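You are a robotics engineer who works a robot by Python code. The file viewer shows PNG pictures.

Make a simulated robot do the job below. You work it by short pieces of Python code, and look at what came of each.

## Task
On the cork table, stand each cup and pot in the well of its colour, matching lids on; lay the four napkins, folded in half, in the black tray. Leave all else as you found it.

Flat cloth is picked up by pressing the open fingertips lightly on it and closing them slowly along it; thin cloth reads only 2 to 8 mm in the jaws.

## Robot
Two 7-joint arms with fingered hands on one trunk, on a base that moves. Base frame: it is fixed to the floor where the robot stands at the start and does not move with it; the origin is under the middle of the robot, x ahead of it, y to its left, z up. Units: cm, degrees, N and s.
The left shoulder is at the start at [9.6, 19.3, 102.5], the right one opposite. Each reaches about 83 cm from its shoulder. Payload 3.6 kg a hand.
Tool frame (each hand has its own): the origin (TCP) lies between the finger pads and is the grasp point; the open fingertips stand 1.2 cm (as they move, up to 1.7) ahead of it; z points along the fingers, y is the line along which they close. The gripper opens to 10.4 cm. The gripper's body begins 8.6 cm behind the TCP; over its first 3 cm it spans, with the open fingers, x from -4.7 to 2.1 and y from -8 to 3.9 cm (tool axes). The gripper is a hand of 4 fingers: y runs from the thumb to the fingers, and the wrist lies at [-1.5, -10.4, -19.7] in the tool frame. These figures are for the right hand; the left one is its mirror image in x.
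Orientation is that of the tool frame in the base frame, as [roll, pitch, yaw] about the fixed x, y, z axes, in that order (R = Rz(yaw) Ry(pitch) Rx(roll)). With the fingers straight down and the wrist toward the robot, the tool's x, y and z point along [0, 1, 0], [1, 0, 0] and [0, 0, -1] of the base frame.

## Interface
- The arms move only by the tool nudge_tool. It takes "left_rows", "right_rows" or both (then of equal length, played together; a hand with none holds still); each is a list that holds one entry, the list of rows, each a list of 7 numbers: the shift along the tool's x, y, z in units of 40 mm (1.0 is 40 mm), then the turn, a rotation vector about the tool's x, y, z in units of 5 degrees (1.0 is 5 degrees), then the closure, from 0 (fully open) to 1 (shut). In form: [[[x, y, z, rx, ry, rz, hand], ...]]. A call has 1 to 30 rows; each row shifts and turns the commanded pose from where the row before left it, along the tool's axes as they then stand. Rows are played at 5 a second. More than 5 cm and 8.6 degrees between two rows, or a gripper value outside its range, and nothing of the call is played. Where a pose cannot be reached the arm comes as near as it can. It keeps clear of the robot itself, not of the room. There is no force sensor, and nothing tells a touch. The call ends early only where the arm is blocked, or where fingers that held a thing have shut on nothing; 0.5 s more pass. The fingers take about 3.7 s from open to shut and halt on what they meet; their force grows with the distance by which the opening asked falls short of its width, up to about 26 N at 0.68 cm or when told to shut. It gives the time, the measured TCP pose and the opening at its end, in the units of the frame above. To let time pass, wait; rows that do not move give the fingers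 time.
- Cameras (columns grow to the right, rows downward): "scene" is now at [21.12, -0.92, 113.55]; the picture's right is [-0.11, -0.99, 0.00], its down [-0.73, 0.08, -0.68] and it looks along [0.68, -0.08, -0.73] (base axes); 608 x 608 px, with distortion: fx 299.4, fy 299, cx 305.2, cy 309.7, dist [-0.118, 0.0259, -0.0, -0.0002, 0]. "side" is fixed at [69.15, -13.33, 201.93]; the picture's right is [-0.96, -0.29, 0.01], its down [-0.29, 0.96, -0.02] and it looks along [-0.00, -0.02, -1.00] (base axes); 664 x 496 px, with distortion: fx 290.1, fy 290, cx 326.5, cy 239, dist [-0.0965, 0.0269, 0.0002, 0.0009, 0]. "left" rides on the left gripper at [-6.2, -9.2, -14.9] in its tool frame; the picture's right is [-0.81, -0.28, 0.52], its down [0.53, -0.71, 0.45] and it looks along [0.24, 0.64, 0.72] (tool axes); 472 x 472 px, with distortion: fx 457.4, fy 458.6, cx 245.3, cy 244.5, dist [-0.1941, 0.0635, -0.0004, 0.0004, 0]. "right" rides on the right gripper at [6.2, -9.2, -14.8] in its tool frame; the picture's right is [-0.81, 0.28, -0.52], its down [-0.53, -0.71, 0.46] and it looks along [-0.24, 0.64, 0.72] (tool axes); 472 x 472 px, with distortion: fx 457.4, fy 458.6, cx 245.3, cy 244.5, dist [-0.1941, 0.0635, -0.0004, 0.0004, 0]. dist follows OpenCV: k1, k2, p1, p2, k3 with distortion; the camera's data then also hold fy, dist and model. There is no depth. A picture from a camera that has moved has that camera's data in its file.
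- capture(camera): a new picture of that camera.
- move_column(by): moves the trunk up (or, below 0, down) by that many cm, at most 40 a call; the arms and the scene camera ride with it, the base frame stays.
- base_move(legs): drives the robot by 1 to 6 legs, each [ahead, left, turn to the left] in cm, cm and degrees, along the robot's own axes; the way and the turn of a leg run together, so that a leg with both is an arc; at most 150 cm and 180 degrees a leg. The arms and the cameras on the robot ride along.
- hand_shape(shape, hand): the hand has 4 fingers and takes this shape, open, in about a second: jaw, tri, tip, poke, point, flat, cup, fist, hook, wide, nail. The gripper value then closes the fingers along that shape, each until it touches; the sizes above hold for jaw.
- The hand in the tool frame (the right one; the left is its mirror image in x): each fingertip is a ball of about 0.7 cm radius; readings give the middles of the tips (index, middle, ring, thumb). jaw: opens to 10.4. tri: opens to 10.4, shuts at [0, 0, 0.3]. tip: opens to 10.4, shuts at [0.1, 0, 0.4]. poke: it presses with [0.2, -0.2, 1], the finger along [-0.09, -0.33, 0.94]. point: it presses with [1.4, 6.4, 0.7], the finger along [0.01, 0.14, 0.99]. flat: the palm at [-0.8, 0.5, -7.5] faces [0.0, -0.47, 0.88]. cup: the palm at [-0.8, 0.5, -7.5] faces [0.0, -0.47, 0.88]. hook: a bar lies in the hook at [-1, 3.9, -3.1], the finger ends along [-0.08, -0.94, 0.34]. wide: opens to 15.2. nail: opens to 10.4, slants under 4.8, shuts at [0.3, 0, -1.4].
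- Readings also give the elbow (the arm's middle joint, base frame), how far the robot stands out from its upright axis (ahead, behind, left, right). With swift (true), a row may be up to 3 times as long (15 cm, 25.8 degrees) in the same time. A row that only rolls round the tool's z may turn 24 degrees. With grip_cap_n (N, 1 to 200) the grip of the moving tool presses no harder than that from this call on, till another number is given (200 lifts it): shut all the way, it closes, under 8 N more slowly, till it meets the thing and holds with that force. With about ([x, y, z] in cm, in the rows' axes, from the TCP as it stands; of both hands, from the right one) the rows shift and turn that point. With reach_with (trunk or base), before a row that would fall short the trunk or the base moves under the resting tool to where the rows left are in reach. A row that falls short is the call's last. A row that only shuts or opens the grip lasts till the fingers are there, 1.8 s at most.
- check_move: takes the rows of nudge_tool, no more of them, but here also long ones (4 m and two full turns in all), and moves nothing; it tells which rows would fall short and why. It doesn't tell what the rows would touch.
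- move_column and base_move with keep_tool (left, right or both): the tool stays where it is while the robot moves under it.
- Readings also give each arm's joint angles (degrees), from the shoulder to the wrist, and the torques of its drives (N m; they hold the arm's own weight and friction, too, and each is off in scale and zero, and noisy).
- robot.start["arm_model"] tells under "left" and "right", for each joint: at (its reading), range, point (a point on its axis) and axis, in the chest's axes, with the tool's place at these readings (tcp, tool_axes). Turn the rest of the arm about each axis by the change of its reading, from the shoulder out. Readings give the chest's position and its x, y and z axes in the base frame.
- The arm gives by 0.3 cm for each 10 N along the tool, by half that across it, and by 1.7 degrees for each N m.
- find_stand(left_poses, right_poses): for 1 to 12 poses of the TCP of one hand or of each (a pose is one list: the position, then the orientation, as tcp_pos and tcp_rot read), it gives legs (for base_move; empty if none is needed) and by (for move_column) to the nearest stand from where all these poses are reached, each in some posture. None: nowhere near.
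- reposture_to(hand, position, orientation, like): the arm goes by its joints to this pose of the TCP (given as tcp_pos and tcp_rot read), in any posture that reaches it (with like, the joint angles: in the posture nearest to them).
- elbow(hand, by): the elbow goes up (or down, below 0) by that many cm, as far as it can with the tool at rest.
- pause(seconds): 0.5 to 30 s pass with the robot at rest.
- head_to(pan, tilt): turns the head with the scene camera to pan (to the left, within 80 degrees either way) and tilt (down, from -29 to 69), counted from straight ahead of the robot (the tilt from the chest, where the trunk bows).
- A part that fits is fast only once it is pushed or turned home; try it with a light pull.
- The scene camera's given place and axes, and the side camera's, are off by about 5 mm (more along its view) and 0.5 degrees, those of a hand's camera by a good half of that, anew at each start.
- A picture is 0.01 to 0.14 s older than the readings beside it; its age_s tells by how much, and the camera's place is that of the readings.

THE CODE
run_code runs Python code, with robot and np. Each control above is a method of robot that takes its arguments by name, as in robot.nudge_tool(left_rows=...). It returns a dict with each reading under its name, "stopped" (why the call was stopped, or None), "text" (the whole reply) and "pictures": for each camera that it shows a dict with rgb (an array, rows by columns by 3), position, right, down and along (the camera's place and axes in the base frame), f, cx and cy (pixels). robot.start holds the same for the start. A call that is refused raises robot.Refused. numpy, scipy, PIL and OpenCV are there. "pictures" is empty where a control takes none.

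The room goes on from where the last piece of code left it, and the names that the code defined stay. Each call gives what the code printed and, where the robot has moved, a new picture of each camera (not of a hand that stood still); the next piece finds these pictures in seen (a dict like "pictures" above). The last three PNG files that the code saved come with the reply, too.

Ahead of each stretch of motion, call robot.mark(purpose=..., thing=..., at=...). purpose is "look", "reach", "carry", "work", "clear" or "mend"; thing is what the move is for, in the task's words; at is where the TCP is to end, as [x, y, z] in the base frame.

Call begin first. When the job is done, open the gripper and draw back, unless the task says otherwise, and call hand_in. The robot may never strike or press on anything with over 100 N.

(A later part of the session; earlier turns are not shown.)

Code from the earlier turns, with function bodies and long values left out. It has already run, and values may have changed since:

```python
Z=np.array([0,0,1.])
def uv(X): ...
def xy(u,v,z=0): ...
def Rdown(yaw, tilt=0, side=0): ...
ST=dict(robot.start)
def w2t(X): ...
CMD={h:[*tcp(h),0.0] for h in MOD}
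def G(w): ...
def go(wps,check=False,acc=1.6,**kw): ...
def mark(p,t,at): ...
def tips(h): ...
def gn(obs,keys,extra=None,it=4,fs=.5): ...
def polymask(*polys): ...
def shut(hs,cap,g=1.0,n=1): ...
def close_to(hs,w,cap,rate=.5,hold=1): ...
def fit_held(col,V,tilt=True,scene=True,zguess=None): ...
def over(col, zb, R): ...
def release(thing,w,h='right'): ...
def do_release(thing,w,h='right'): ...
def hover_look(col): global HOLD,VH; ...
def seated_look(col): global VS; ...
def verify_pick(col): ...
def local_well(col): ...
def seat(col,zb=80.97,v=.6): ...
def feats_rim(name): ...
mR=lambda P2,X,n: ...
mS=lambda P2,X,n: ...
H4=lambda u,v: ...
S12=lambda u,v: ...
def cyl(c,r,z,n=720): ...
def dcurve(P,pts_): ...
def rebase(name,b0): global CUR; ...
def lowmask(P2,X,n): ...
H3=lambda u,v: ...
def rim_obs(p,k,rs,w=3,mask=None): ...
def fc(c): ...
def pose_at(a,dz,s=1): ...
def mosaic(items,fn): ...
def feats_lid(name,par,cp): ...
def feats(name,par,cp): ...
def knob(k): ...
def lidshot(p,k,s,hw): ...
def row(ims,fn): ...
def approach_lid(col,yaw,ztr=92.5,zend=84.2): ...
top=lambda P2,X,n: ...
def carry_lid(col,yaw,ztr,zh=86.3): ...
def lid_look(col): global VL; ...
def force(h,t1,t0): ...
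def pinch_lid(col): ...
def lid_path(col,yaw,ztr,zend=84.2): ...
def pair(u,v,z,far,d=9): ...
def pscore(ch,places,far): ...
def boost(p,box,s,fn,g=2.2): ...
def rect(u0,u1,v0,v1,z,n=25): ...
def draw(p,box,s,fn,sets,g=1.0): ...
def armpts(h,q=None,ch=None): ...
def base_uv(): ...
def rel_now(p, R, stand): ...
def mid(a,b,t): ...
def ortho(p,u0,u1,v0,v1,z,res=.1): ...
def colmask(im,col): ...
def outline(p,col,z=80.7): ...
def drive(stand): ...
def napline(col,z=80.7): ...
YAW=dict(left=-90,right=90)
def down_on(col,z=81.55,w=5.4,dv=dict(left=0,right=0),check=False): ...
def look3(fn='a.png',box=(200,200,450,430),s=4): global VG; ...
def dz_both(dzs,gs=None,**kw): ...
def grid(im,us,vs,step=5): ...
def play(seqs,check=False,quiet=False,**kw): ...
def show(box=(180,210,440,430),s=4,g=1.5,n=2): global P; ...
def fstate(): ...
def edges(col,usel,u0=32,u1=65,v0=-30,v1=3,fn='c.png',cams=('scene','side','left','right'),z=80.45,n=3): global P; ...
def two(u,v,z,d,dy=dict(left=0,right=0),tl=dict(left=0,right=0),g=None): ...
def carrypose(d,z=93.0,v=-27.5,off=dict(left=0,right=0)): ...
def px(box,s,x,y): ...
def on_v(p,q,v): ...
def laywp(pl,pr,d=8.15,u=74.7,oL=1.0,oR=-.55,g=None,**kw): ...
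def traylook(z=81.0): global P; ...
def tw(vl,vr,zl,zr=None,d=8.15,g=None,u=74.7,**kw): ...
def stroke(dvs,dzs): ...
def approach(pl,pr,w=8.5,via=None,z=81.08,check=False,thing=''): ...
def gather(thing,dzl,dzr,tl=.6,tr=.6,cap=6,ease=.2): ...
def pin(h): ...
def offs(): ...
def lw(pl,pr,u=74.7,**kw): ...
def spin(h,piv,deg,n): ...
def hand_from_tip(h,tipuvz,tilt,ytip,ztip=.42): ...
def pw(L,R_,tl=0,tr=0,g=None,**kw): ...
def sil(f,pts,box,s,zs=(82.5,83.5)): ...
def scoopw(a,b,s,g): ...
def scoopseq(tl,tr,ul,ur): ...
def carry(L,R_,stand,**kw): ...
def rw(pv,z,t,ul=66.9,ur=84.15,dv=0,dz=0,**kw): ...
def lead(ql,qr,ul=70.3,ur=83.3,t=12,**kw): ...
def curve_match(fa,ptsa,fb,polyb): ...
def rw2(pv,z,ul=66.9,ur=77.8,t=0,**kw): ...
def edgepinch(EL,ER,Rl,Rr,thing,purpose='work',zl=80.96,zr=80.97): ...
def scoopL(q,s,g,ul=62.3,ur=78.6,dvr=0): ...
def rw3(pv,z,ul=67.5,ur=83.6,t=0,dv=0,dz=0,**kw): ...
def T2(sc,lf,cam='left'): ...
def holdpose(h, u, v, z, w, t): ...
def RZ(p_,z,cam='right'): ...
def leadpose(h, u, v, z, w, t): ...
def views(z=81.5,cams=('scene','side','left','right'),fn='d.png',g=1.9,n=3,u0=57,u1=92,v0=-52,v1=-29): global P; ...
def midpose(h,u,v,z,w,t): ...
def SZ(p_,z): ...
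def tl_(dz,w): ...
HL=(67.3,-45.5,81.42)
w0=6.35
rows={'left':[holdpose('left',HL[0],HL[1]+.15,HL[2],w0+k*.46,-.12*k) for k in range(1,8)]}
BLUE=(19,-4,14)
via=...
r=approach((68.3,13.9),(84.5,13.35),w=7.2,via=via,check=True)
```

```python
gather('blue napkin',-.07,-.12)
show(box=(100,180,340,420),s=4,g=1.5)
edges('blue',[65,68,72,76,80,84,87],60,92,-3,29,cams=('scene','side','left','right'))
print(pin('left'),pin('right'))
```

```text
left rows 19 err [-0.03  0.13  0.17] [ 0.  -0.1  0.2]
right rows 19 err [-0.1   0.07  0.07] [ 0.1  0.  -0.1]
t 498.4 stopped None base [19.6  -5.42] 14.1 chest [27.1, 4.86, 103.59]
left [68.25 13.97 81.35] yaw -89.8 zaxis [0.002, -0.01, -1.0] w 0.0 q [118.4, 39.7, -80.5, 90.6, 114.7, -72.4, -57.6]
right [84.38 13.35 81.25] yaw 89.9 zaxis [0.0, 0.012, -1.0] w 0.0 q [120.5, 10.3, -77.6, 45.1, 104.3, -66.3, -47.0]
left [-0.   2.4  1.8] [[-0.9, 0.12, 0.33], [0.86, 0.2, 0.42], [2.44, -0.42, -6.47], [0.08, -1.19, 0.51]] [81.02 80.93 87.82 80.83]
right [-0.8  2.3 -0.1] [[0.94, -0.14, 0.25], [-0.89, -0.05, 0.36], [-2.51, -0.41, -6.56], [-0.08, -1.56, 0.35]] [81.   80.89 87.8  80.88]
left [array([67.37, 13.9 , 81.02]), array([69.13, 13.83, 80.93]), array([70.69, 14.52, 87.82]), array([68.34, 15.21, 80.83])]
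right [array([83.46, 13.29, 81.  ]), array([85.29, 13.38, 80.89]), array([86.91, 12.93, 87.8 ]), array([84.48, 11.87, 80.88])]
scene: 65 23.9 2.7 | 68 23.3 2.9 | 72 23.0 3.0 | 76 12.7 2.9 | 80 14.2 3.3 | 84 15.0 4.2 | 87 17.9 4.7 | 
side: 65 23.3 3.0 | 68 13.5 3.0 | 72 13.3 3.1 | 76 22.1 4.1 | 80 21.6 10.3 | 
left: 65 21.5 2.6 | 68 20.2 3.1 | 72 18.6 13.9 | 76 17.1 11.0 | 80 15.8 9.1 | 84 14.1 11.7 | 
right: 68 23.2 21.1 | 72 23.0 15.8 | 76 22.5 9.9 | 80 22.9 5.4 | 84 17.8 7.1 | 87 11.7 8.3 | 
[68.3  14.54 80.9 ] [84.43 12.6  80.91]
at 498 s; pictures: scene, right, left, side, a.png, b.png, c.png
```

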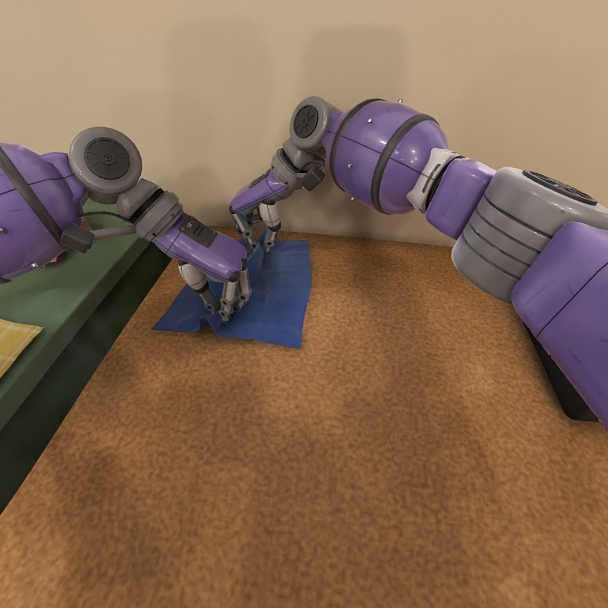

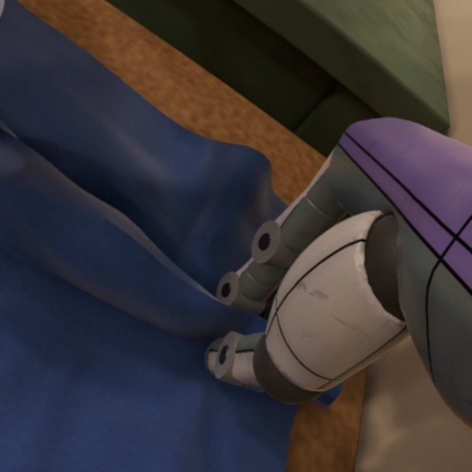

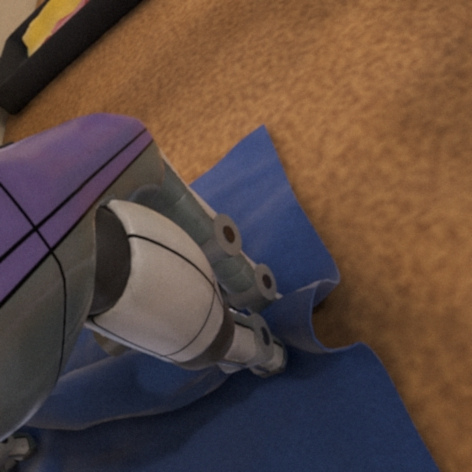

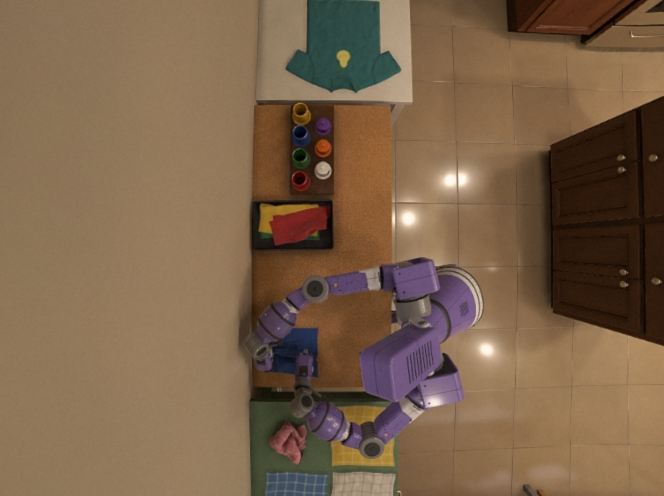

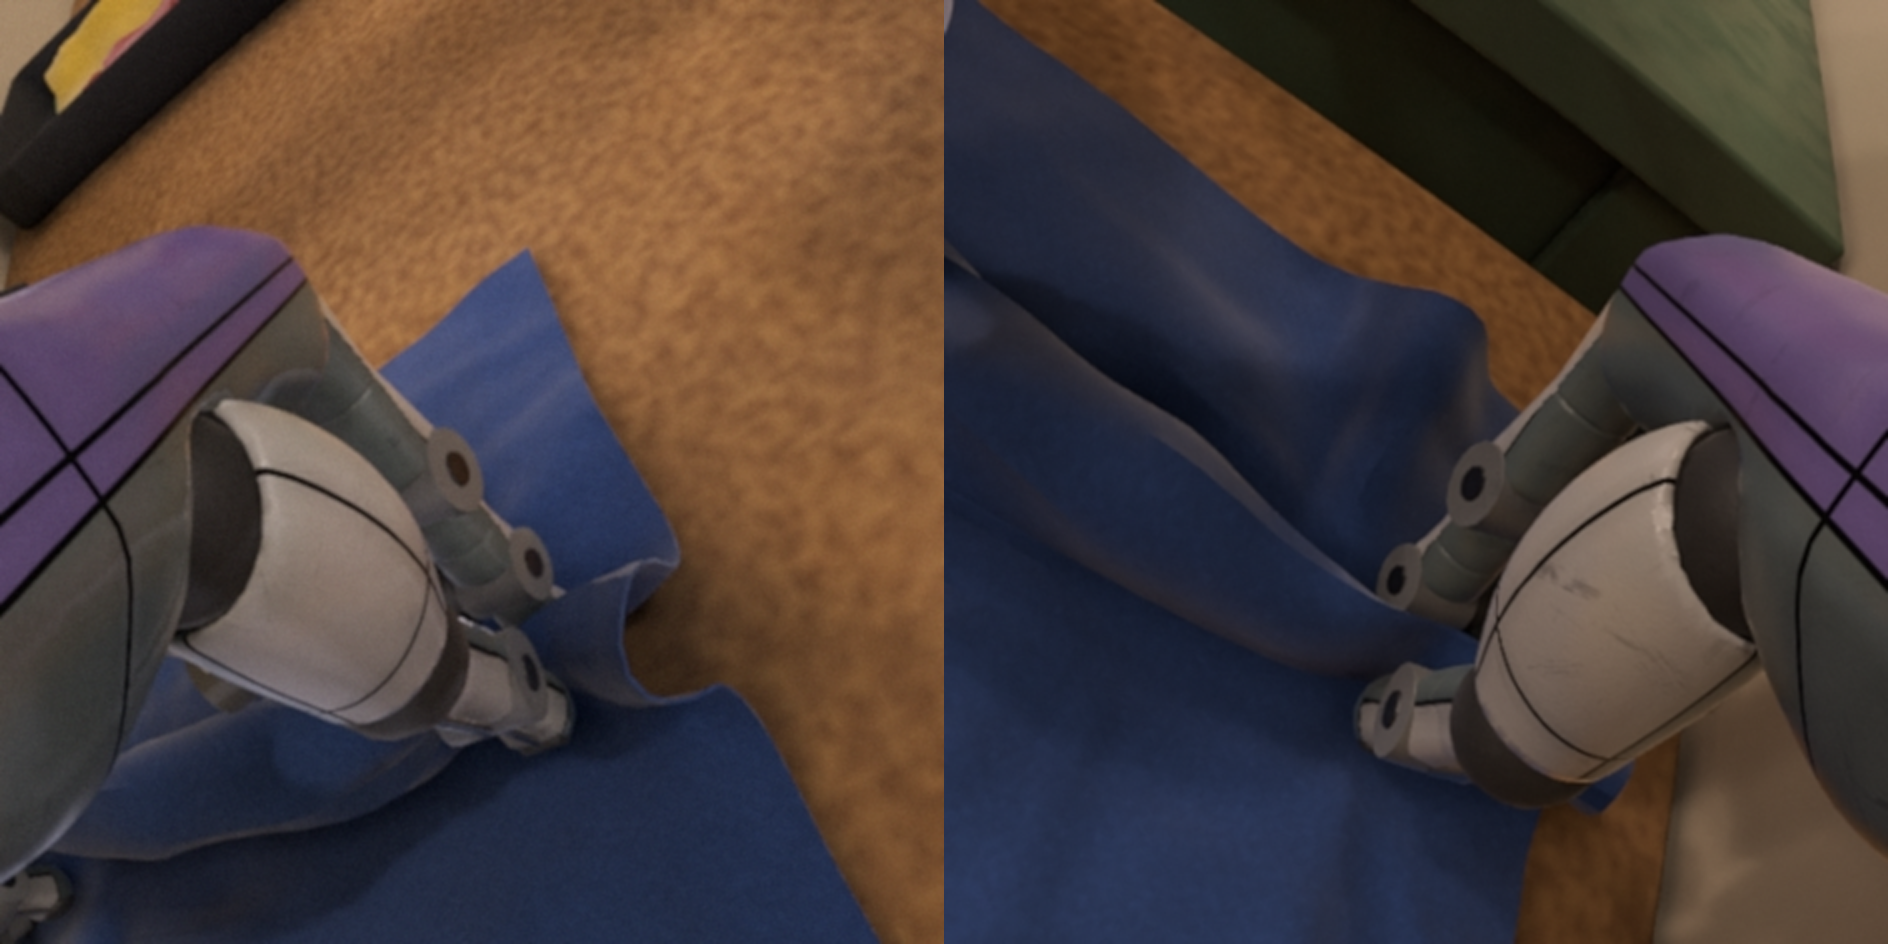

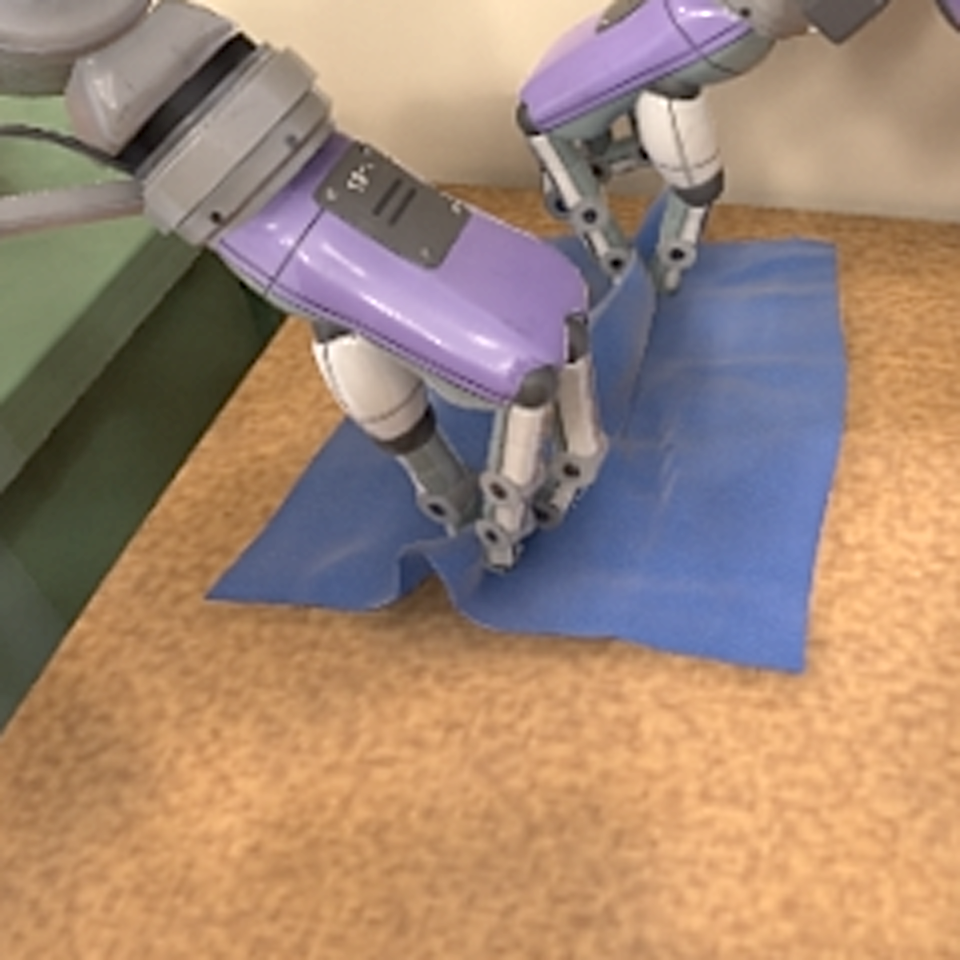

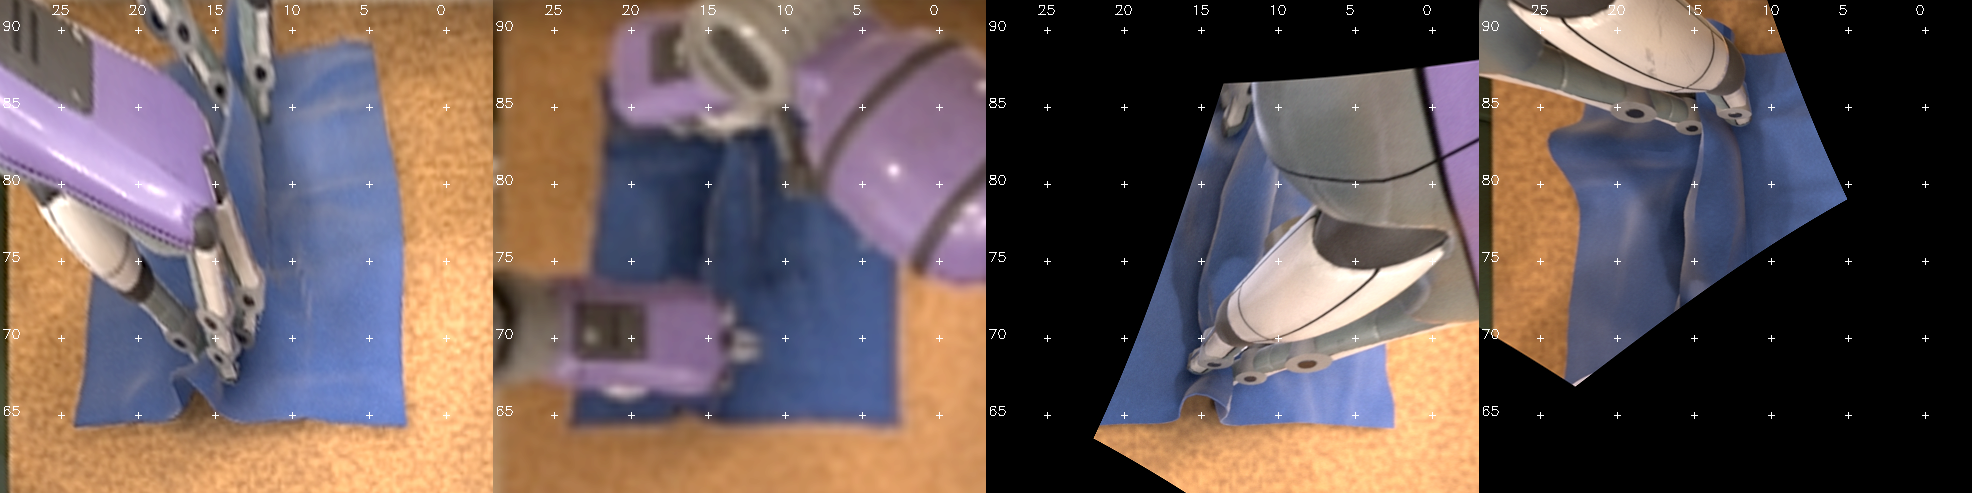

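```python
mark('mend','blue napkin',w2t(xy(68.3,13.0,81.2)))
rows=[leadpose('left',68.3,15.15,80.72,w,t) for w,t in ((1.2,4),(1.25,8),(1.7,10),(2.2,10),(2.65,9),(3.0,7),(3.0,4))]
print(play({'left':rows},check=True)['text'][:30])
play({'left':rows})
fstate()
show(box=(100,180,340,420),s=4,g=1.5)
edges('blue',[65,68,72,76,80,84,87],60,92,-3,29,cams=('scene','side','left','right'))
print([uv(t).round(2) for t in tips('left')])
```

```text
7 rows; every row is in reach
left fingertips at the last pose, as now bent (base frame): [[60.6, 32.0, 80.8], [62.4, 32.4, 80.7], [63.6, 33.9, 87.7], [61.2, 33.5, 80.6]]
every row is in reach
left fin
left rows 7 err [-0.03  0.02  0.09] [ 0.2 -0.3  0.1]
t 500.2 stopped None base [19.6  -5.42] 14.1 chest [27.13, 4.83, 103.59]
left [68.26 12.89 81.35] yaw -89.9 zaxis [0.005, -0.068, -0.998] w 3.01 q [116.2, 39.6, -78.5, 90.6, 116.0, -71.2, -58.5]
right [84.41 13.3  81.25] yaw 89.9 zaxis [0.0, 0.012, -1.0] w 0.0 q [120.5, 10.4, -77.6, 45.1, 104.3, -66.3, -47.0]
left [ 0.6 -1.1 -0.9] [[-0.96, 2.24, 0.34], [0.81, 2.25, 0.42], [2.54, -0.66, -5.45], [0.03, -2.38, 0.25]] [81.16 81.09 86.76 80.94]
right [-0.7  1.   0.1] [[0.92, -0.15, 0.29], [-0.89, -0.05, 0.36], [-2.51, -0.41, -6.56], [-0.08, -1.56, 0.35]] [80.96 80.89 87.8  80.88]
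scene: 65 23.4 1.6 | 68 22.9 1.9 | 72 22.6 2.2 | 76 20.3 2.4 | 80 12.9 2.9 | 84 14.0 4.0 | 87 17.0 4.7 | 
side: 65 22.8 8.5 | 68 9.6 2.0 | 72 11.7 2.3 | 76 21.8 4.0 | 80 21.2 10.3 | 
left: 65 20.4 1.5 | 68 19.1 2.1 | 72 17.5 15.1 | 76 16.0 11.1 | 80 14.7 7.2 | 84 12.3 10.1 | 87 10.7 10.5 | 
right: 68 22.7 21.1 | 72 22.6 15.7 | 76 22.1 10.0 | 80 22.7 5.3 | 84 19.5 7.1 | 87 11.7 8.3 | 
[array([67.32, 10.69, 81.16]), array([69.09, 10.68, 81.09]), array([70.78, 13.98, 86.76]), array([68.3 , 15.31, 80.94])]
at 500 s; pictures: scene, left, side, a.png, b.png, c.png
```

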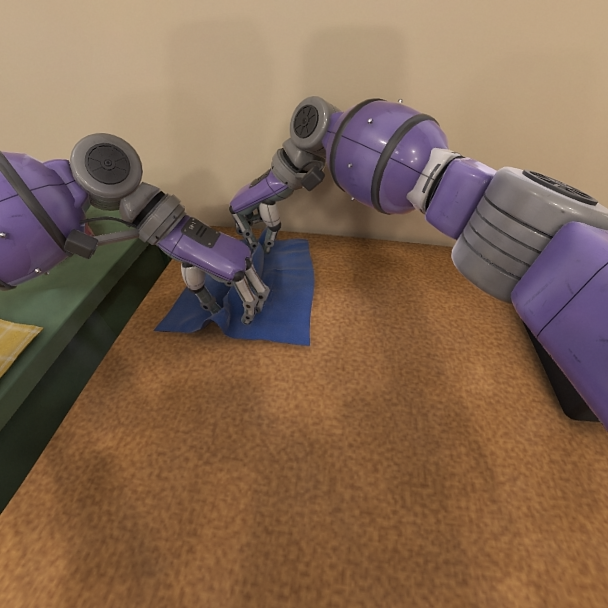

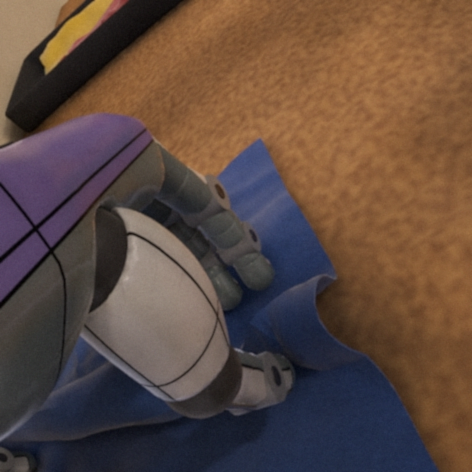

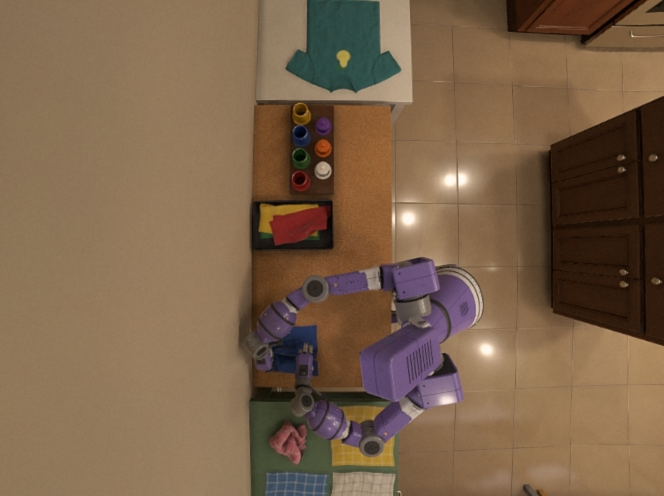

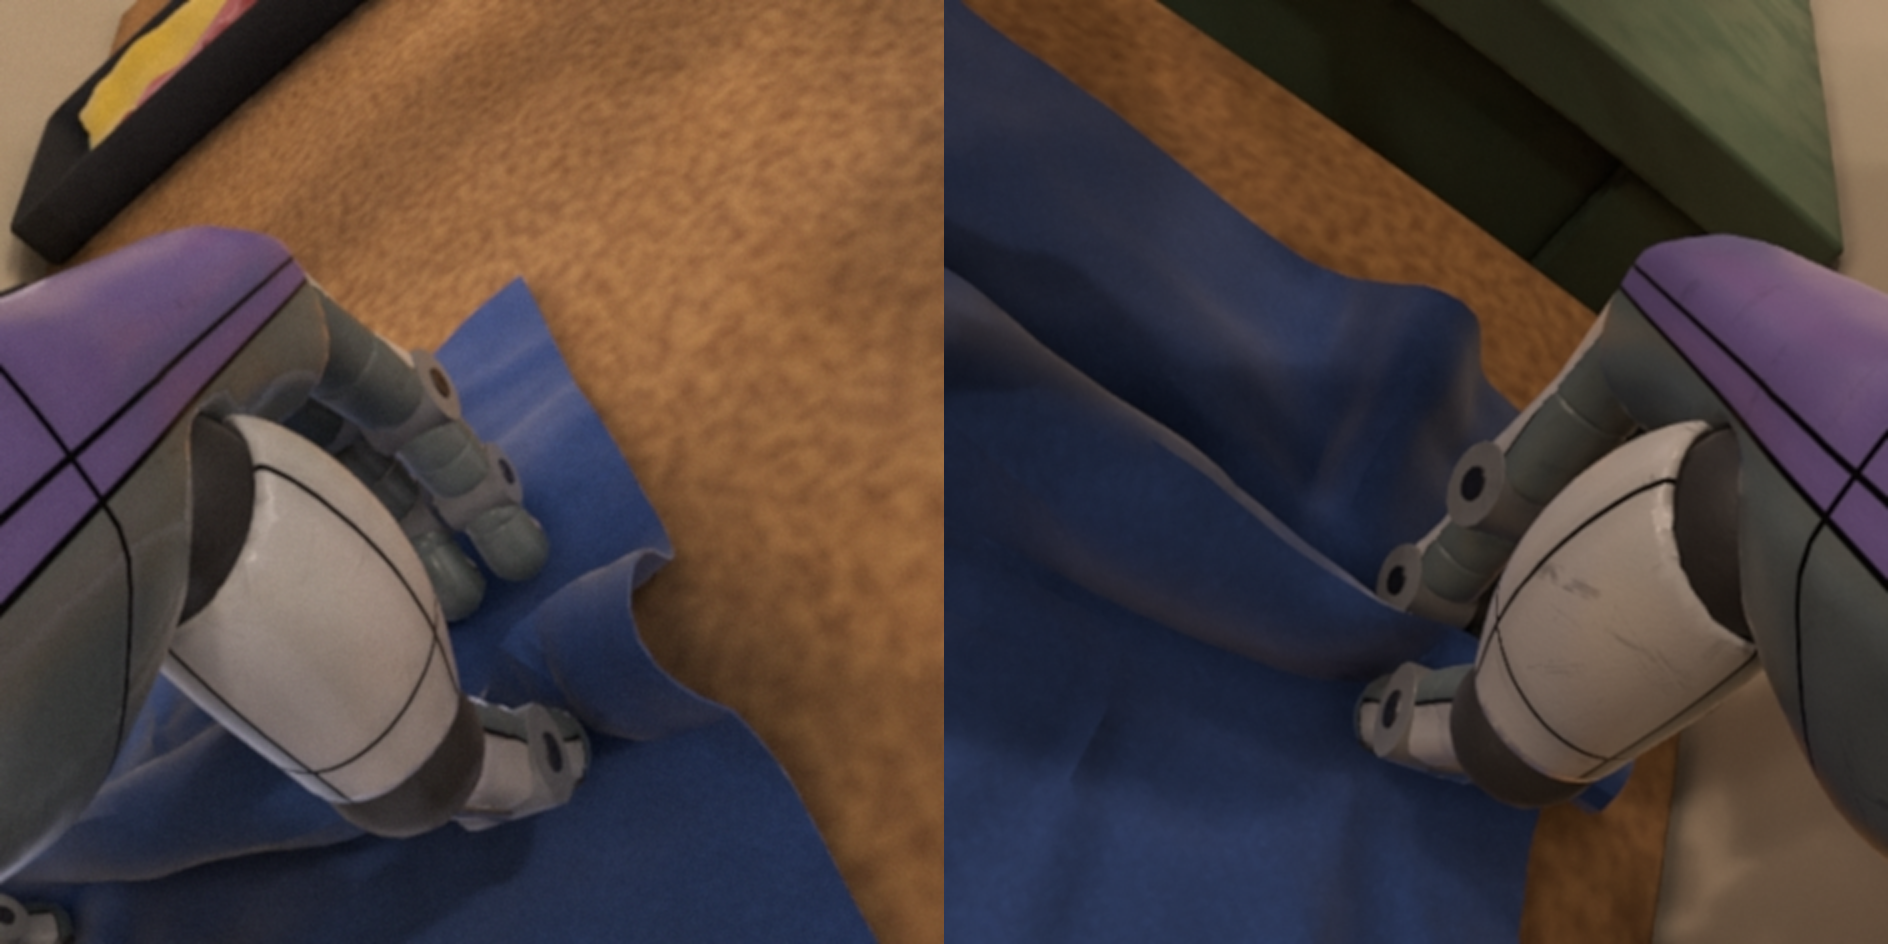

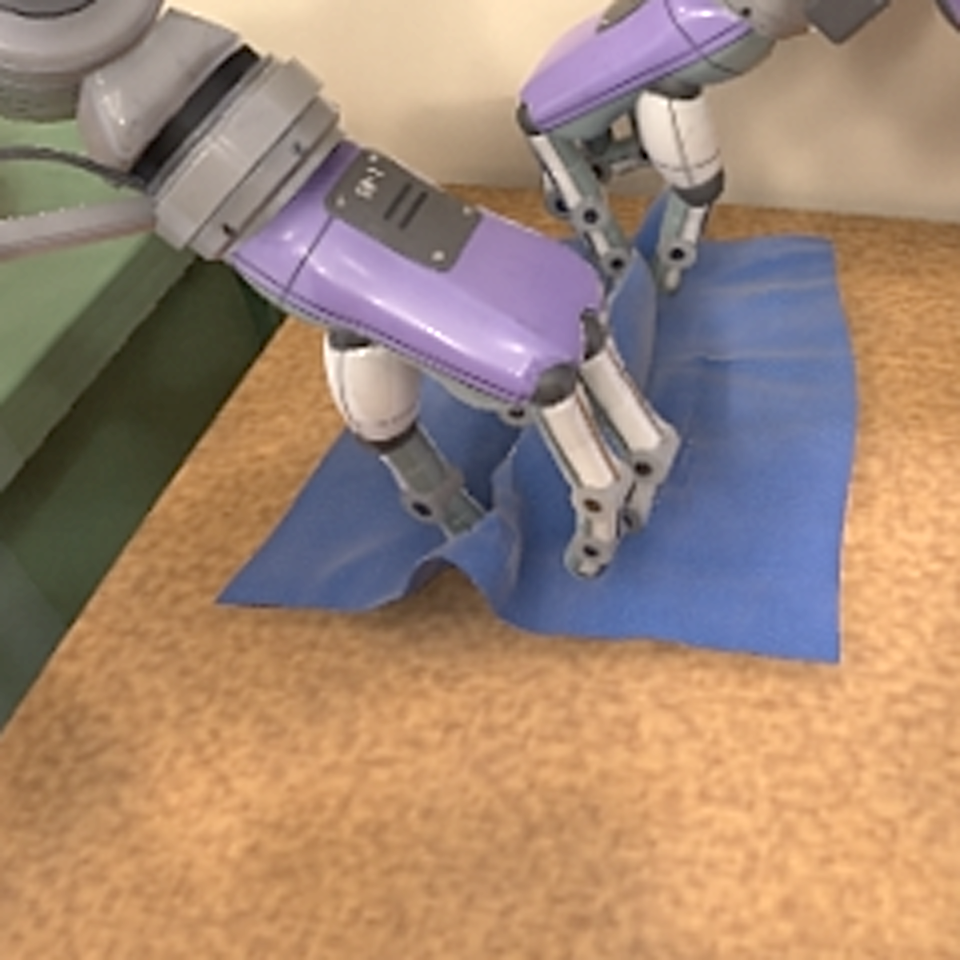

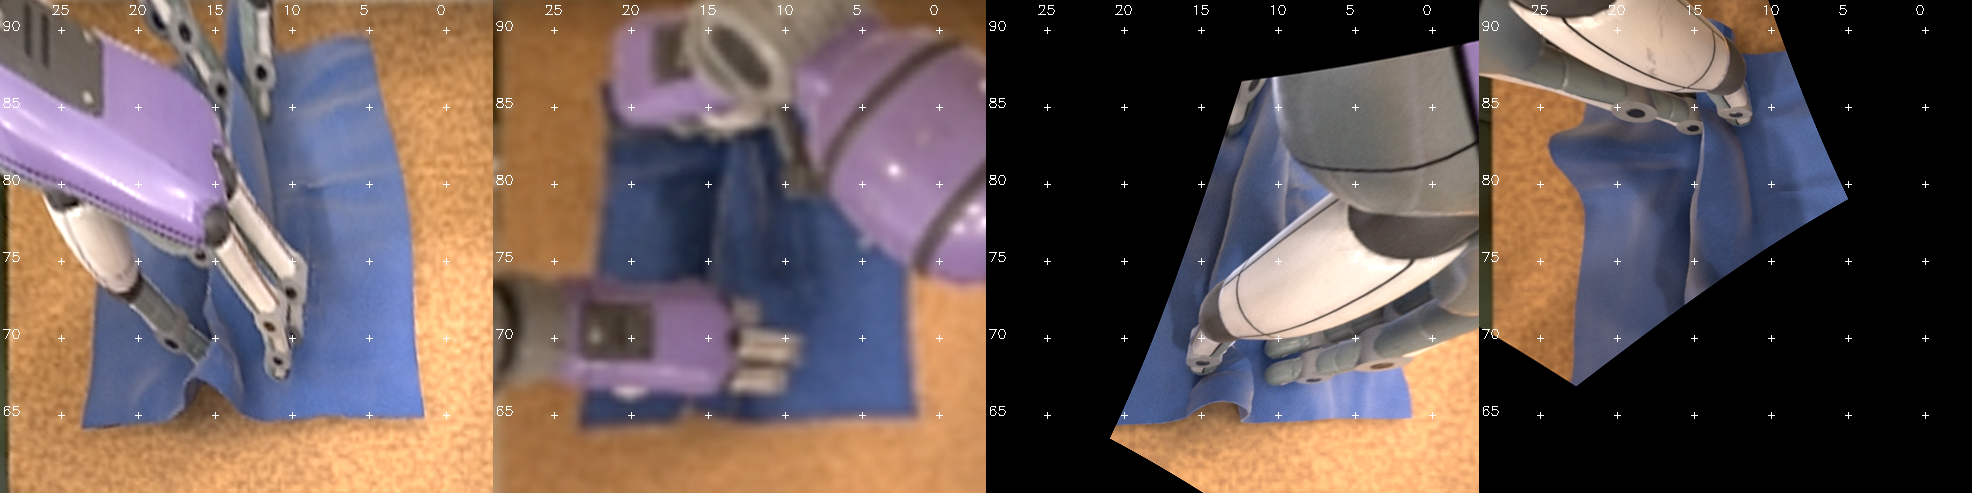

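```python
mark('mend','blue napkin',w2t(xy(68.3,12.2,81.0)))
rows=[leadpose('left',68.3,15.2,z,w,t) for w,t,z in ((3.5,5,80.72),(4.05,4.5,80.72),(4.55,4,80.72),(4.55,2,80.68),(4.55,.2,80.62),(4.55,-.4,80.58))]
play({'left':rows})
print([uv(t).round(2) for t in tips('left')])
p,R,g=CMD['left']
mark('work','blue napkin',p)
zs=[.004*i for i in range(0,7)]+[.08,.14,.2,.2,.2]
play({'left':[(p+z*Z,R,1.0) for z in zs]},grip_cap_n=6)
fstate()
show(box=(100,180,340,420),s=4,g=1.5)
edges('blue',[65,68,72,76,80,84,87],60,92,-3,29,cams=('scene','side','left','right'))
print(pin('left'),pin('right'))
```

```text
left rows 6 err [-0.05 -0.02  0.19] [-0.4 -0.2  0.1]
[array([67.36,  9.35, 80.82]), array([68.99,  9.53, 80.86]), array([70.75, 12.83, 86.98]), array([68.22, 14.5 , 80.91])]
left rows 12 err [-0.05  0.02  0.02] [-0.2 -0.2  0.1]
t 504.9 stopped None base [19.6  -5.42] 14.1 chest [27.12, 4.84, 103.56]
left [68.23 12.13 81.16] yaw -89.9 zaxis [0.002, 0.003, -1.0] w 1.63 q [119.1, 37.7, -81.7, 91.7, 113.4, -71.0, -54.7]
right [84.4  13.29 81.25] yaw 89.9 zaxis [0.0, 0.01, -1.0] w 0.0 q [120.5, 10.4, -77.6, 45.1, 104.2, -66.3, -46.9]
left [-0.2 -0.2 -0.1] [[-0.75, 1.25, 0.36], [0.8, 1.05, 0.33], [2.51, -0.48, -6.51], [-0.04, -1.13, 0.17]] [80.79 80.83 87.68 80.99]
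right [-1.   0.4  0.5] [[0.92, -0.15, 0.29], [-0.89, -0.05, 0.36], [-2.51, -0.41, -6.56], [-0.08, -1.56, 0.35]] [80.96 80.89 87.81 80.88]
scene: 65 22.0 3.6 | 68 21.8 3.5 | 72 21.8 3.2 | 76 18.3 3.1 | 80 11.4 3.4 | 84 11.9 4.1 | 87 13.8 4.6 | 
side: 65 21.6 3.8 | 68 9.6 3.6 | 72 11.2 3.4 | 76 21.3 4.2 | 80 21.2 10.4 | 
left: 65 19.7 3.4 | 68 18.4 11.4 | 72 16.8 13.5 | 76 15.4 9.5 | 80 14.0 7.7 | 84 12.3 10.6 | 
right: 68 21.7 21.2 | 72 21.8 15.7 | 76 21.6 9.9 | 80 22.7 5.3 | 84 19.8 7.1 | 87 11.7 8.3 | 
[68.24 12.18 80.9 ] [84.44 12.53 80.9 ]
at 505 s; pictures: scene, left, side, a.png, b.png, c.png
```

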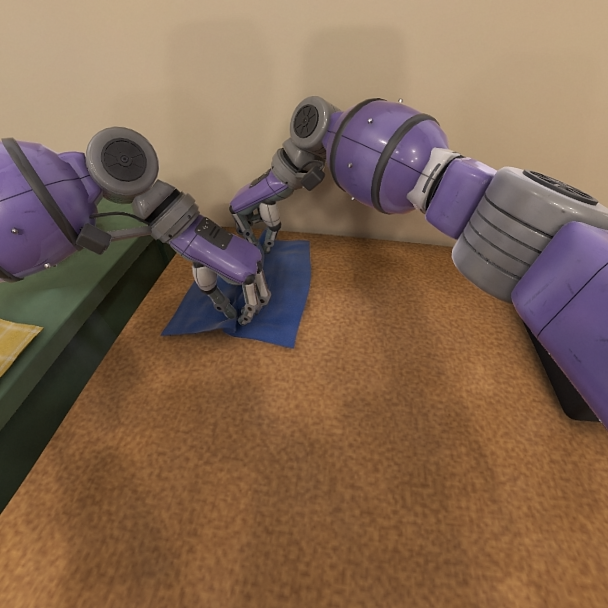

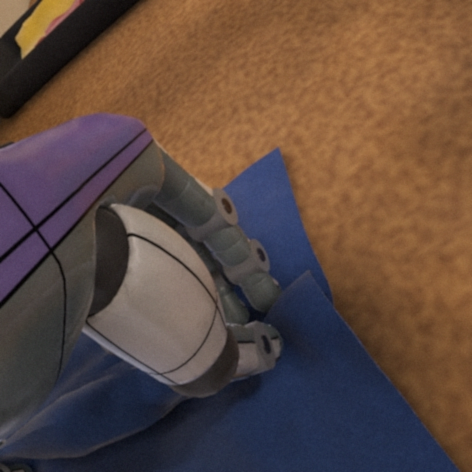

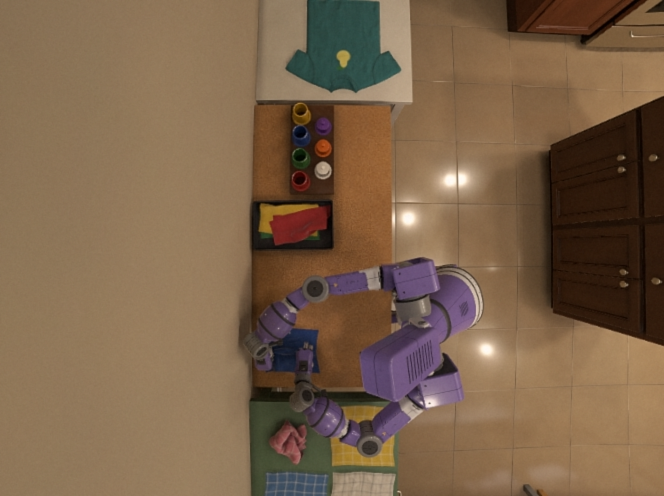

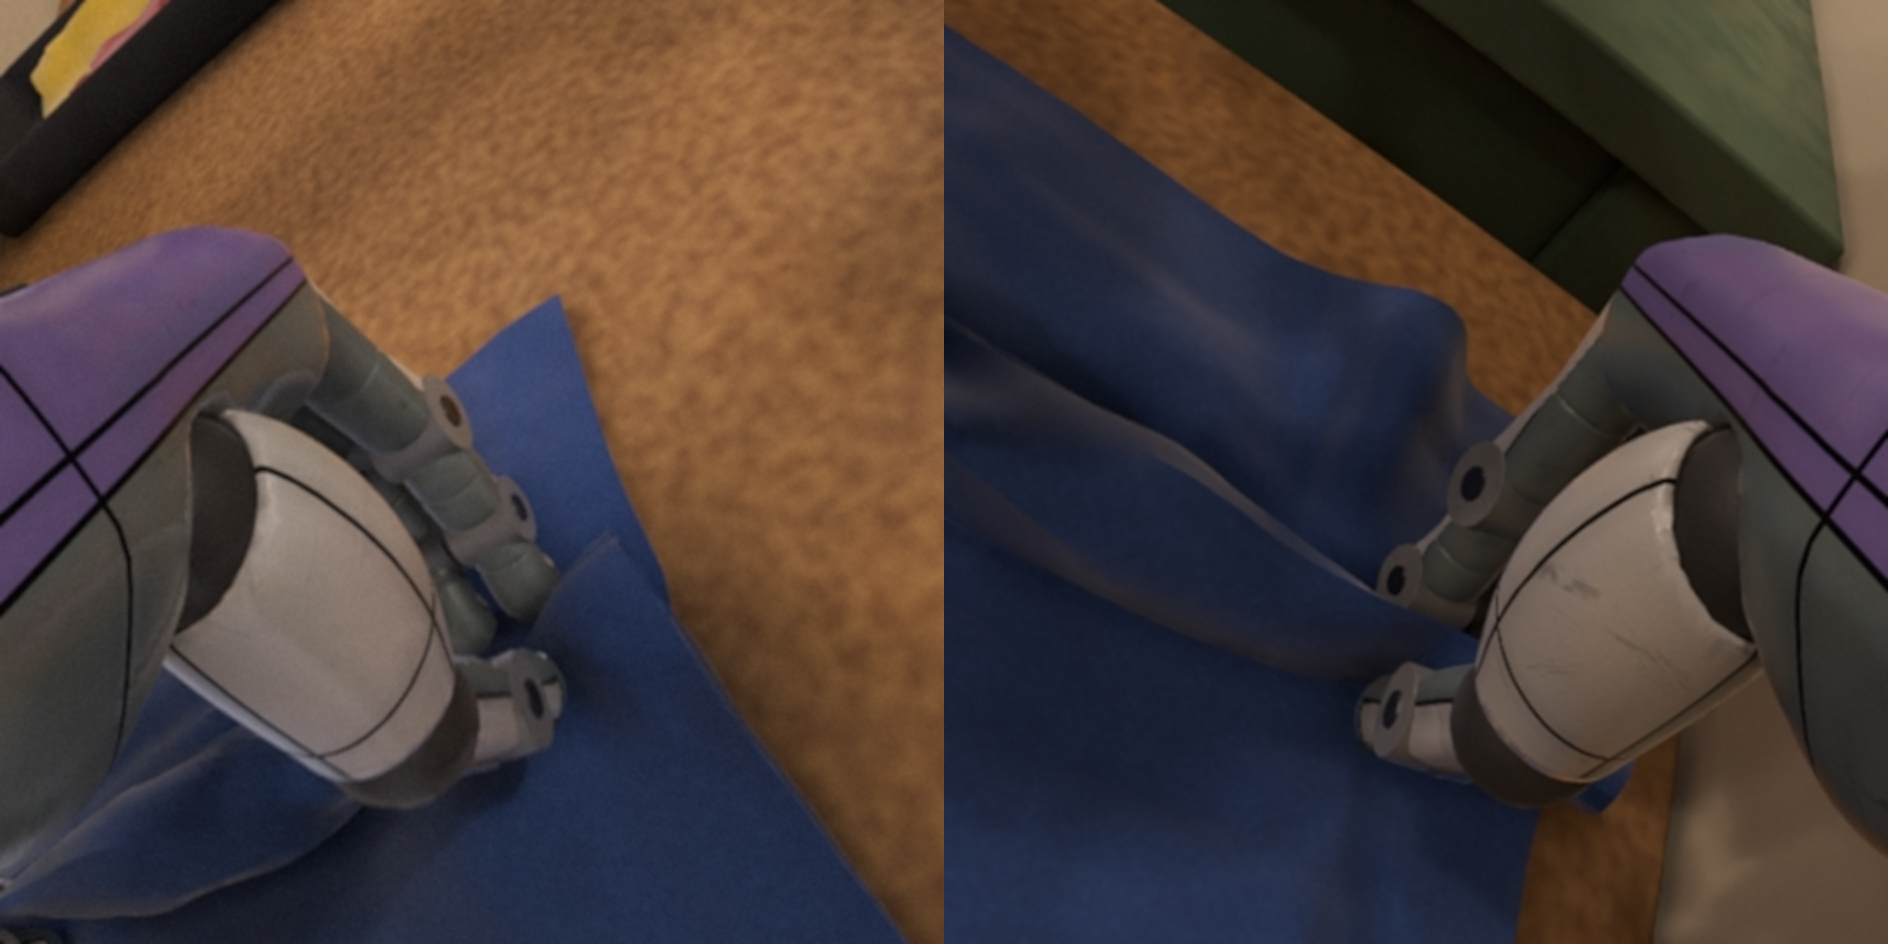

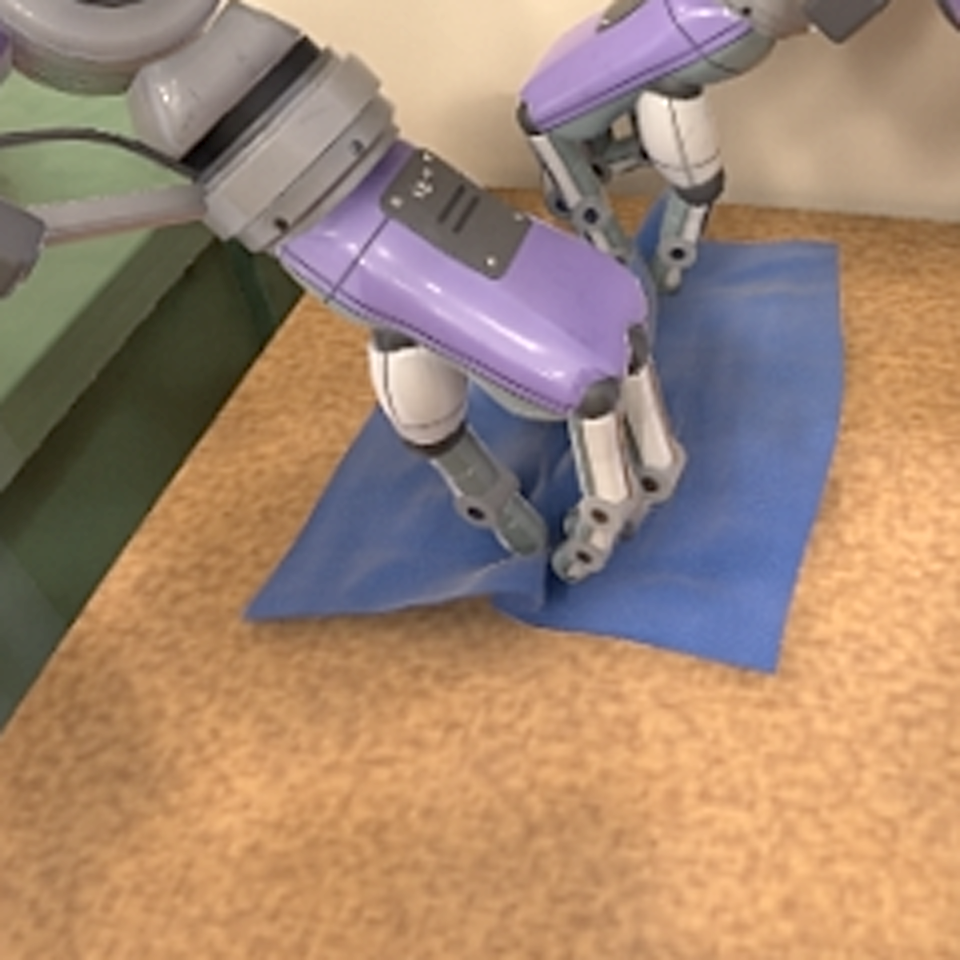

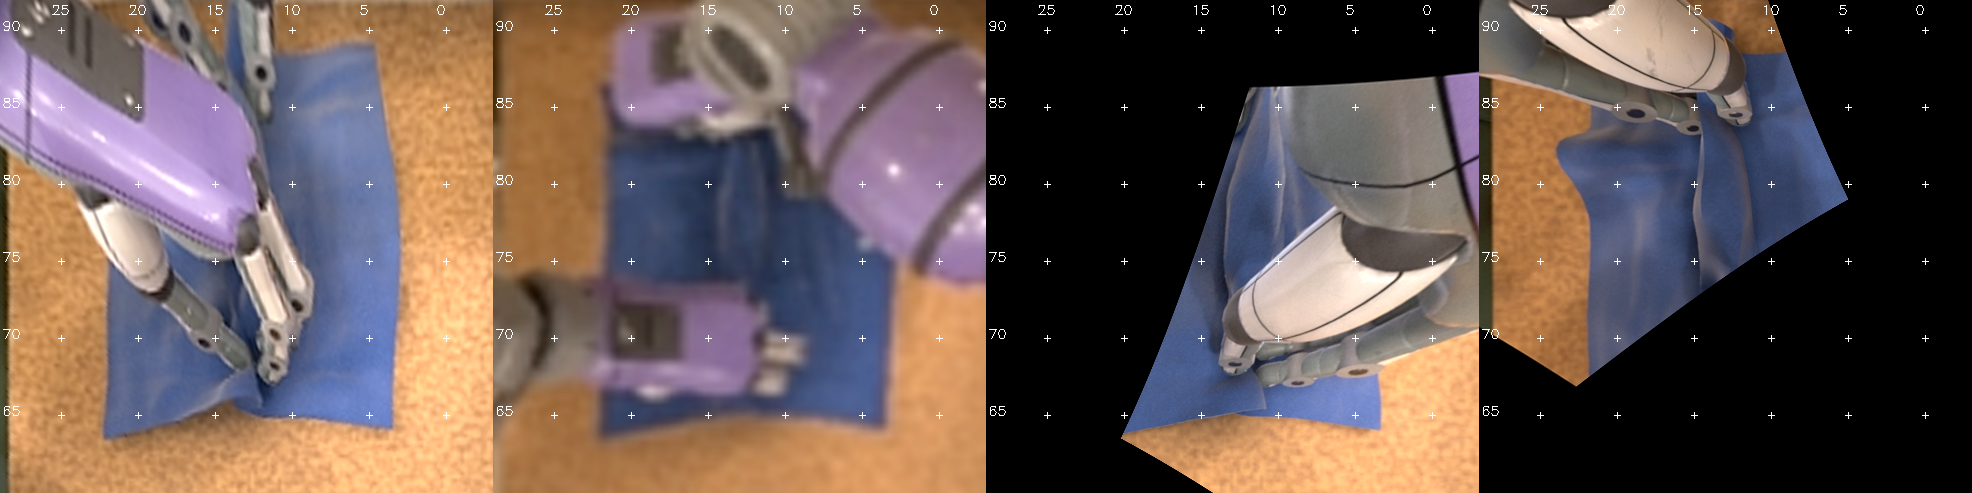

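```python
mark('mend','blue napkin',w2t(xy(68.3,12.7,81.1)))
p,R,g=CMD['left']; print(uv(p))
R0=Rdown(-90,.2); ws=np.linspace(1.9,6.4,10)
rows=[(w2t(xy(68.3,12.15+.55*min(1,(k+1)/6),81.14-.03*min(1,k/5))),R0,G(w)) for k,w in enumerate(ws)]
play({'left':rows},grip_cap_n=12)
fstate()
show(box=(100,180,340,420),s=4,g=1.5)
edges('blue',[65,68,72,76,80,84,87],60,92,-3,29,cams=('scene','side','left','right'))
print([uv(t).round(2) for t in tips('left')])
```

```text
[68.29 12.12 81.14]
left rows 10 err [-0.02  0.    0.04] [-0.2 -0.2  0.1]
t 508.6 stopped None base [19.6  -5.42] 14.1 chest [27.12, 4.85, 103.56]
left [68.27 12.65 81.15] yaw -89.9 zaxis [0.002, -0.007, -1.0] w 6.59 q [118.7, 38.4, -81.2, 91.4, 113.9, -71.2, -55.8]
right [84.41 13.3  81.25] yaw 89.9 zaxis [0.0, 0.01, -1.0] w 0.0 q [120.5, 10.4, -77.6, 45.1, 104.2, -66.4, -46.9]
left [ 0.   1.  -0.2] [[-0.85, 3.7, 0.39], [0.8, 4.11, 0.36], [2.46, -0.74, -5.6], [-0.08, -4.16, 0.29]] [80.78 80.82 86.75 80.83]
right [-0.8  0.1  0.6] [[0.92, -0.15, 0.29], [-0.89, -0.05, 0.36], [-2.51, -0.41, -6.56], [-0.08, -1.56, 0.35]] [80.96 80.89 87.81 80.88]
scene: 65 23.1 16.4 | 68 22.7 2.1 | 72 22.4 2.2 | 76 19.3 2.3 | 80 11.9 2.8 | 84 13.4 3.9 | 87 13.7 4.7 | 
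side: 65 22.4 20.7 | 68 8.5 2.3 | 72 11.5 2.4 | 76 21.6 3.9 | 80 21.1 10.3 | 
left: 65 20.1 10.3 | 68 18.7 9.8 | 72 17.2 15.0 | 76 15.8 10.8 | 80 14.4 8.2 | 84 12.2 10.1 | 
right: 68 22.7 21.1 | 72 22.4 15.7 | 76 22.0 10.0 | 80 22.4 5.3 | 84 17.9 7.1 | 87 11.7 8.3 | 
[array([67.44,  9.  , 80.78]), array([69.09,  8.59, 80.82]), array([70.73, 13.49, 86.75]), array([68.19, 16.86, 80.83])]
at 509 s; pictures: scene, left, side, a.png, b.png, c.png
```

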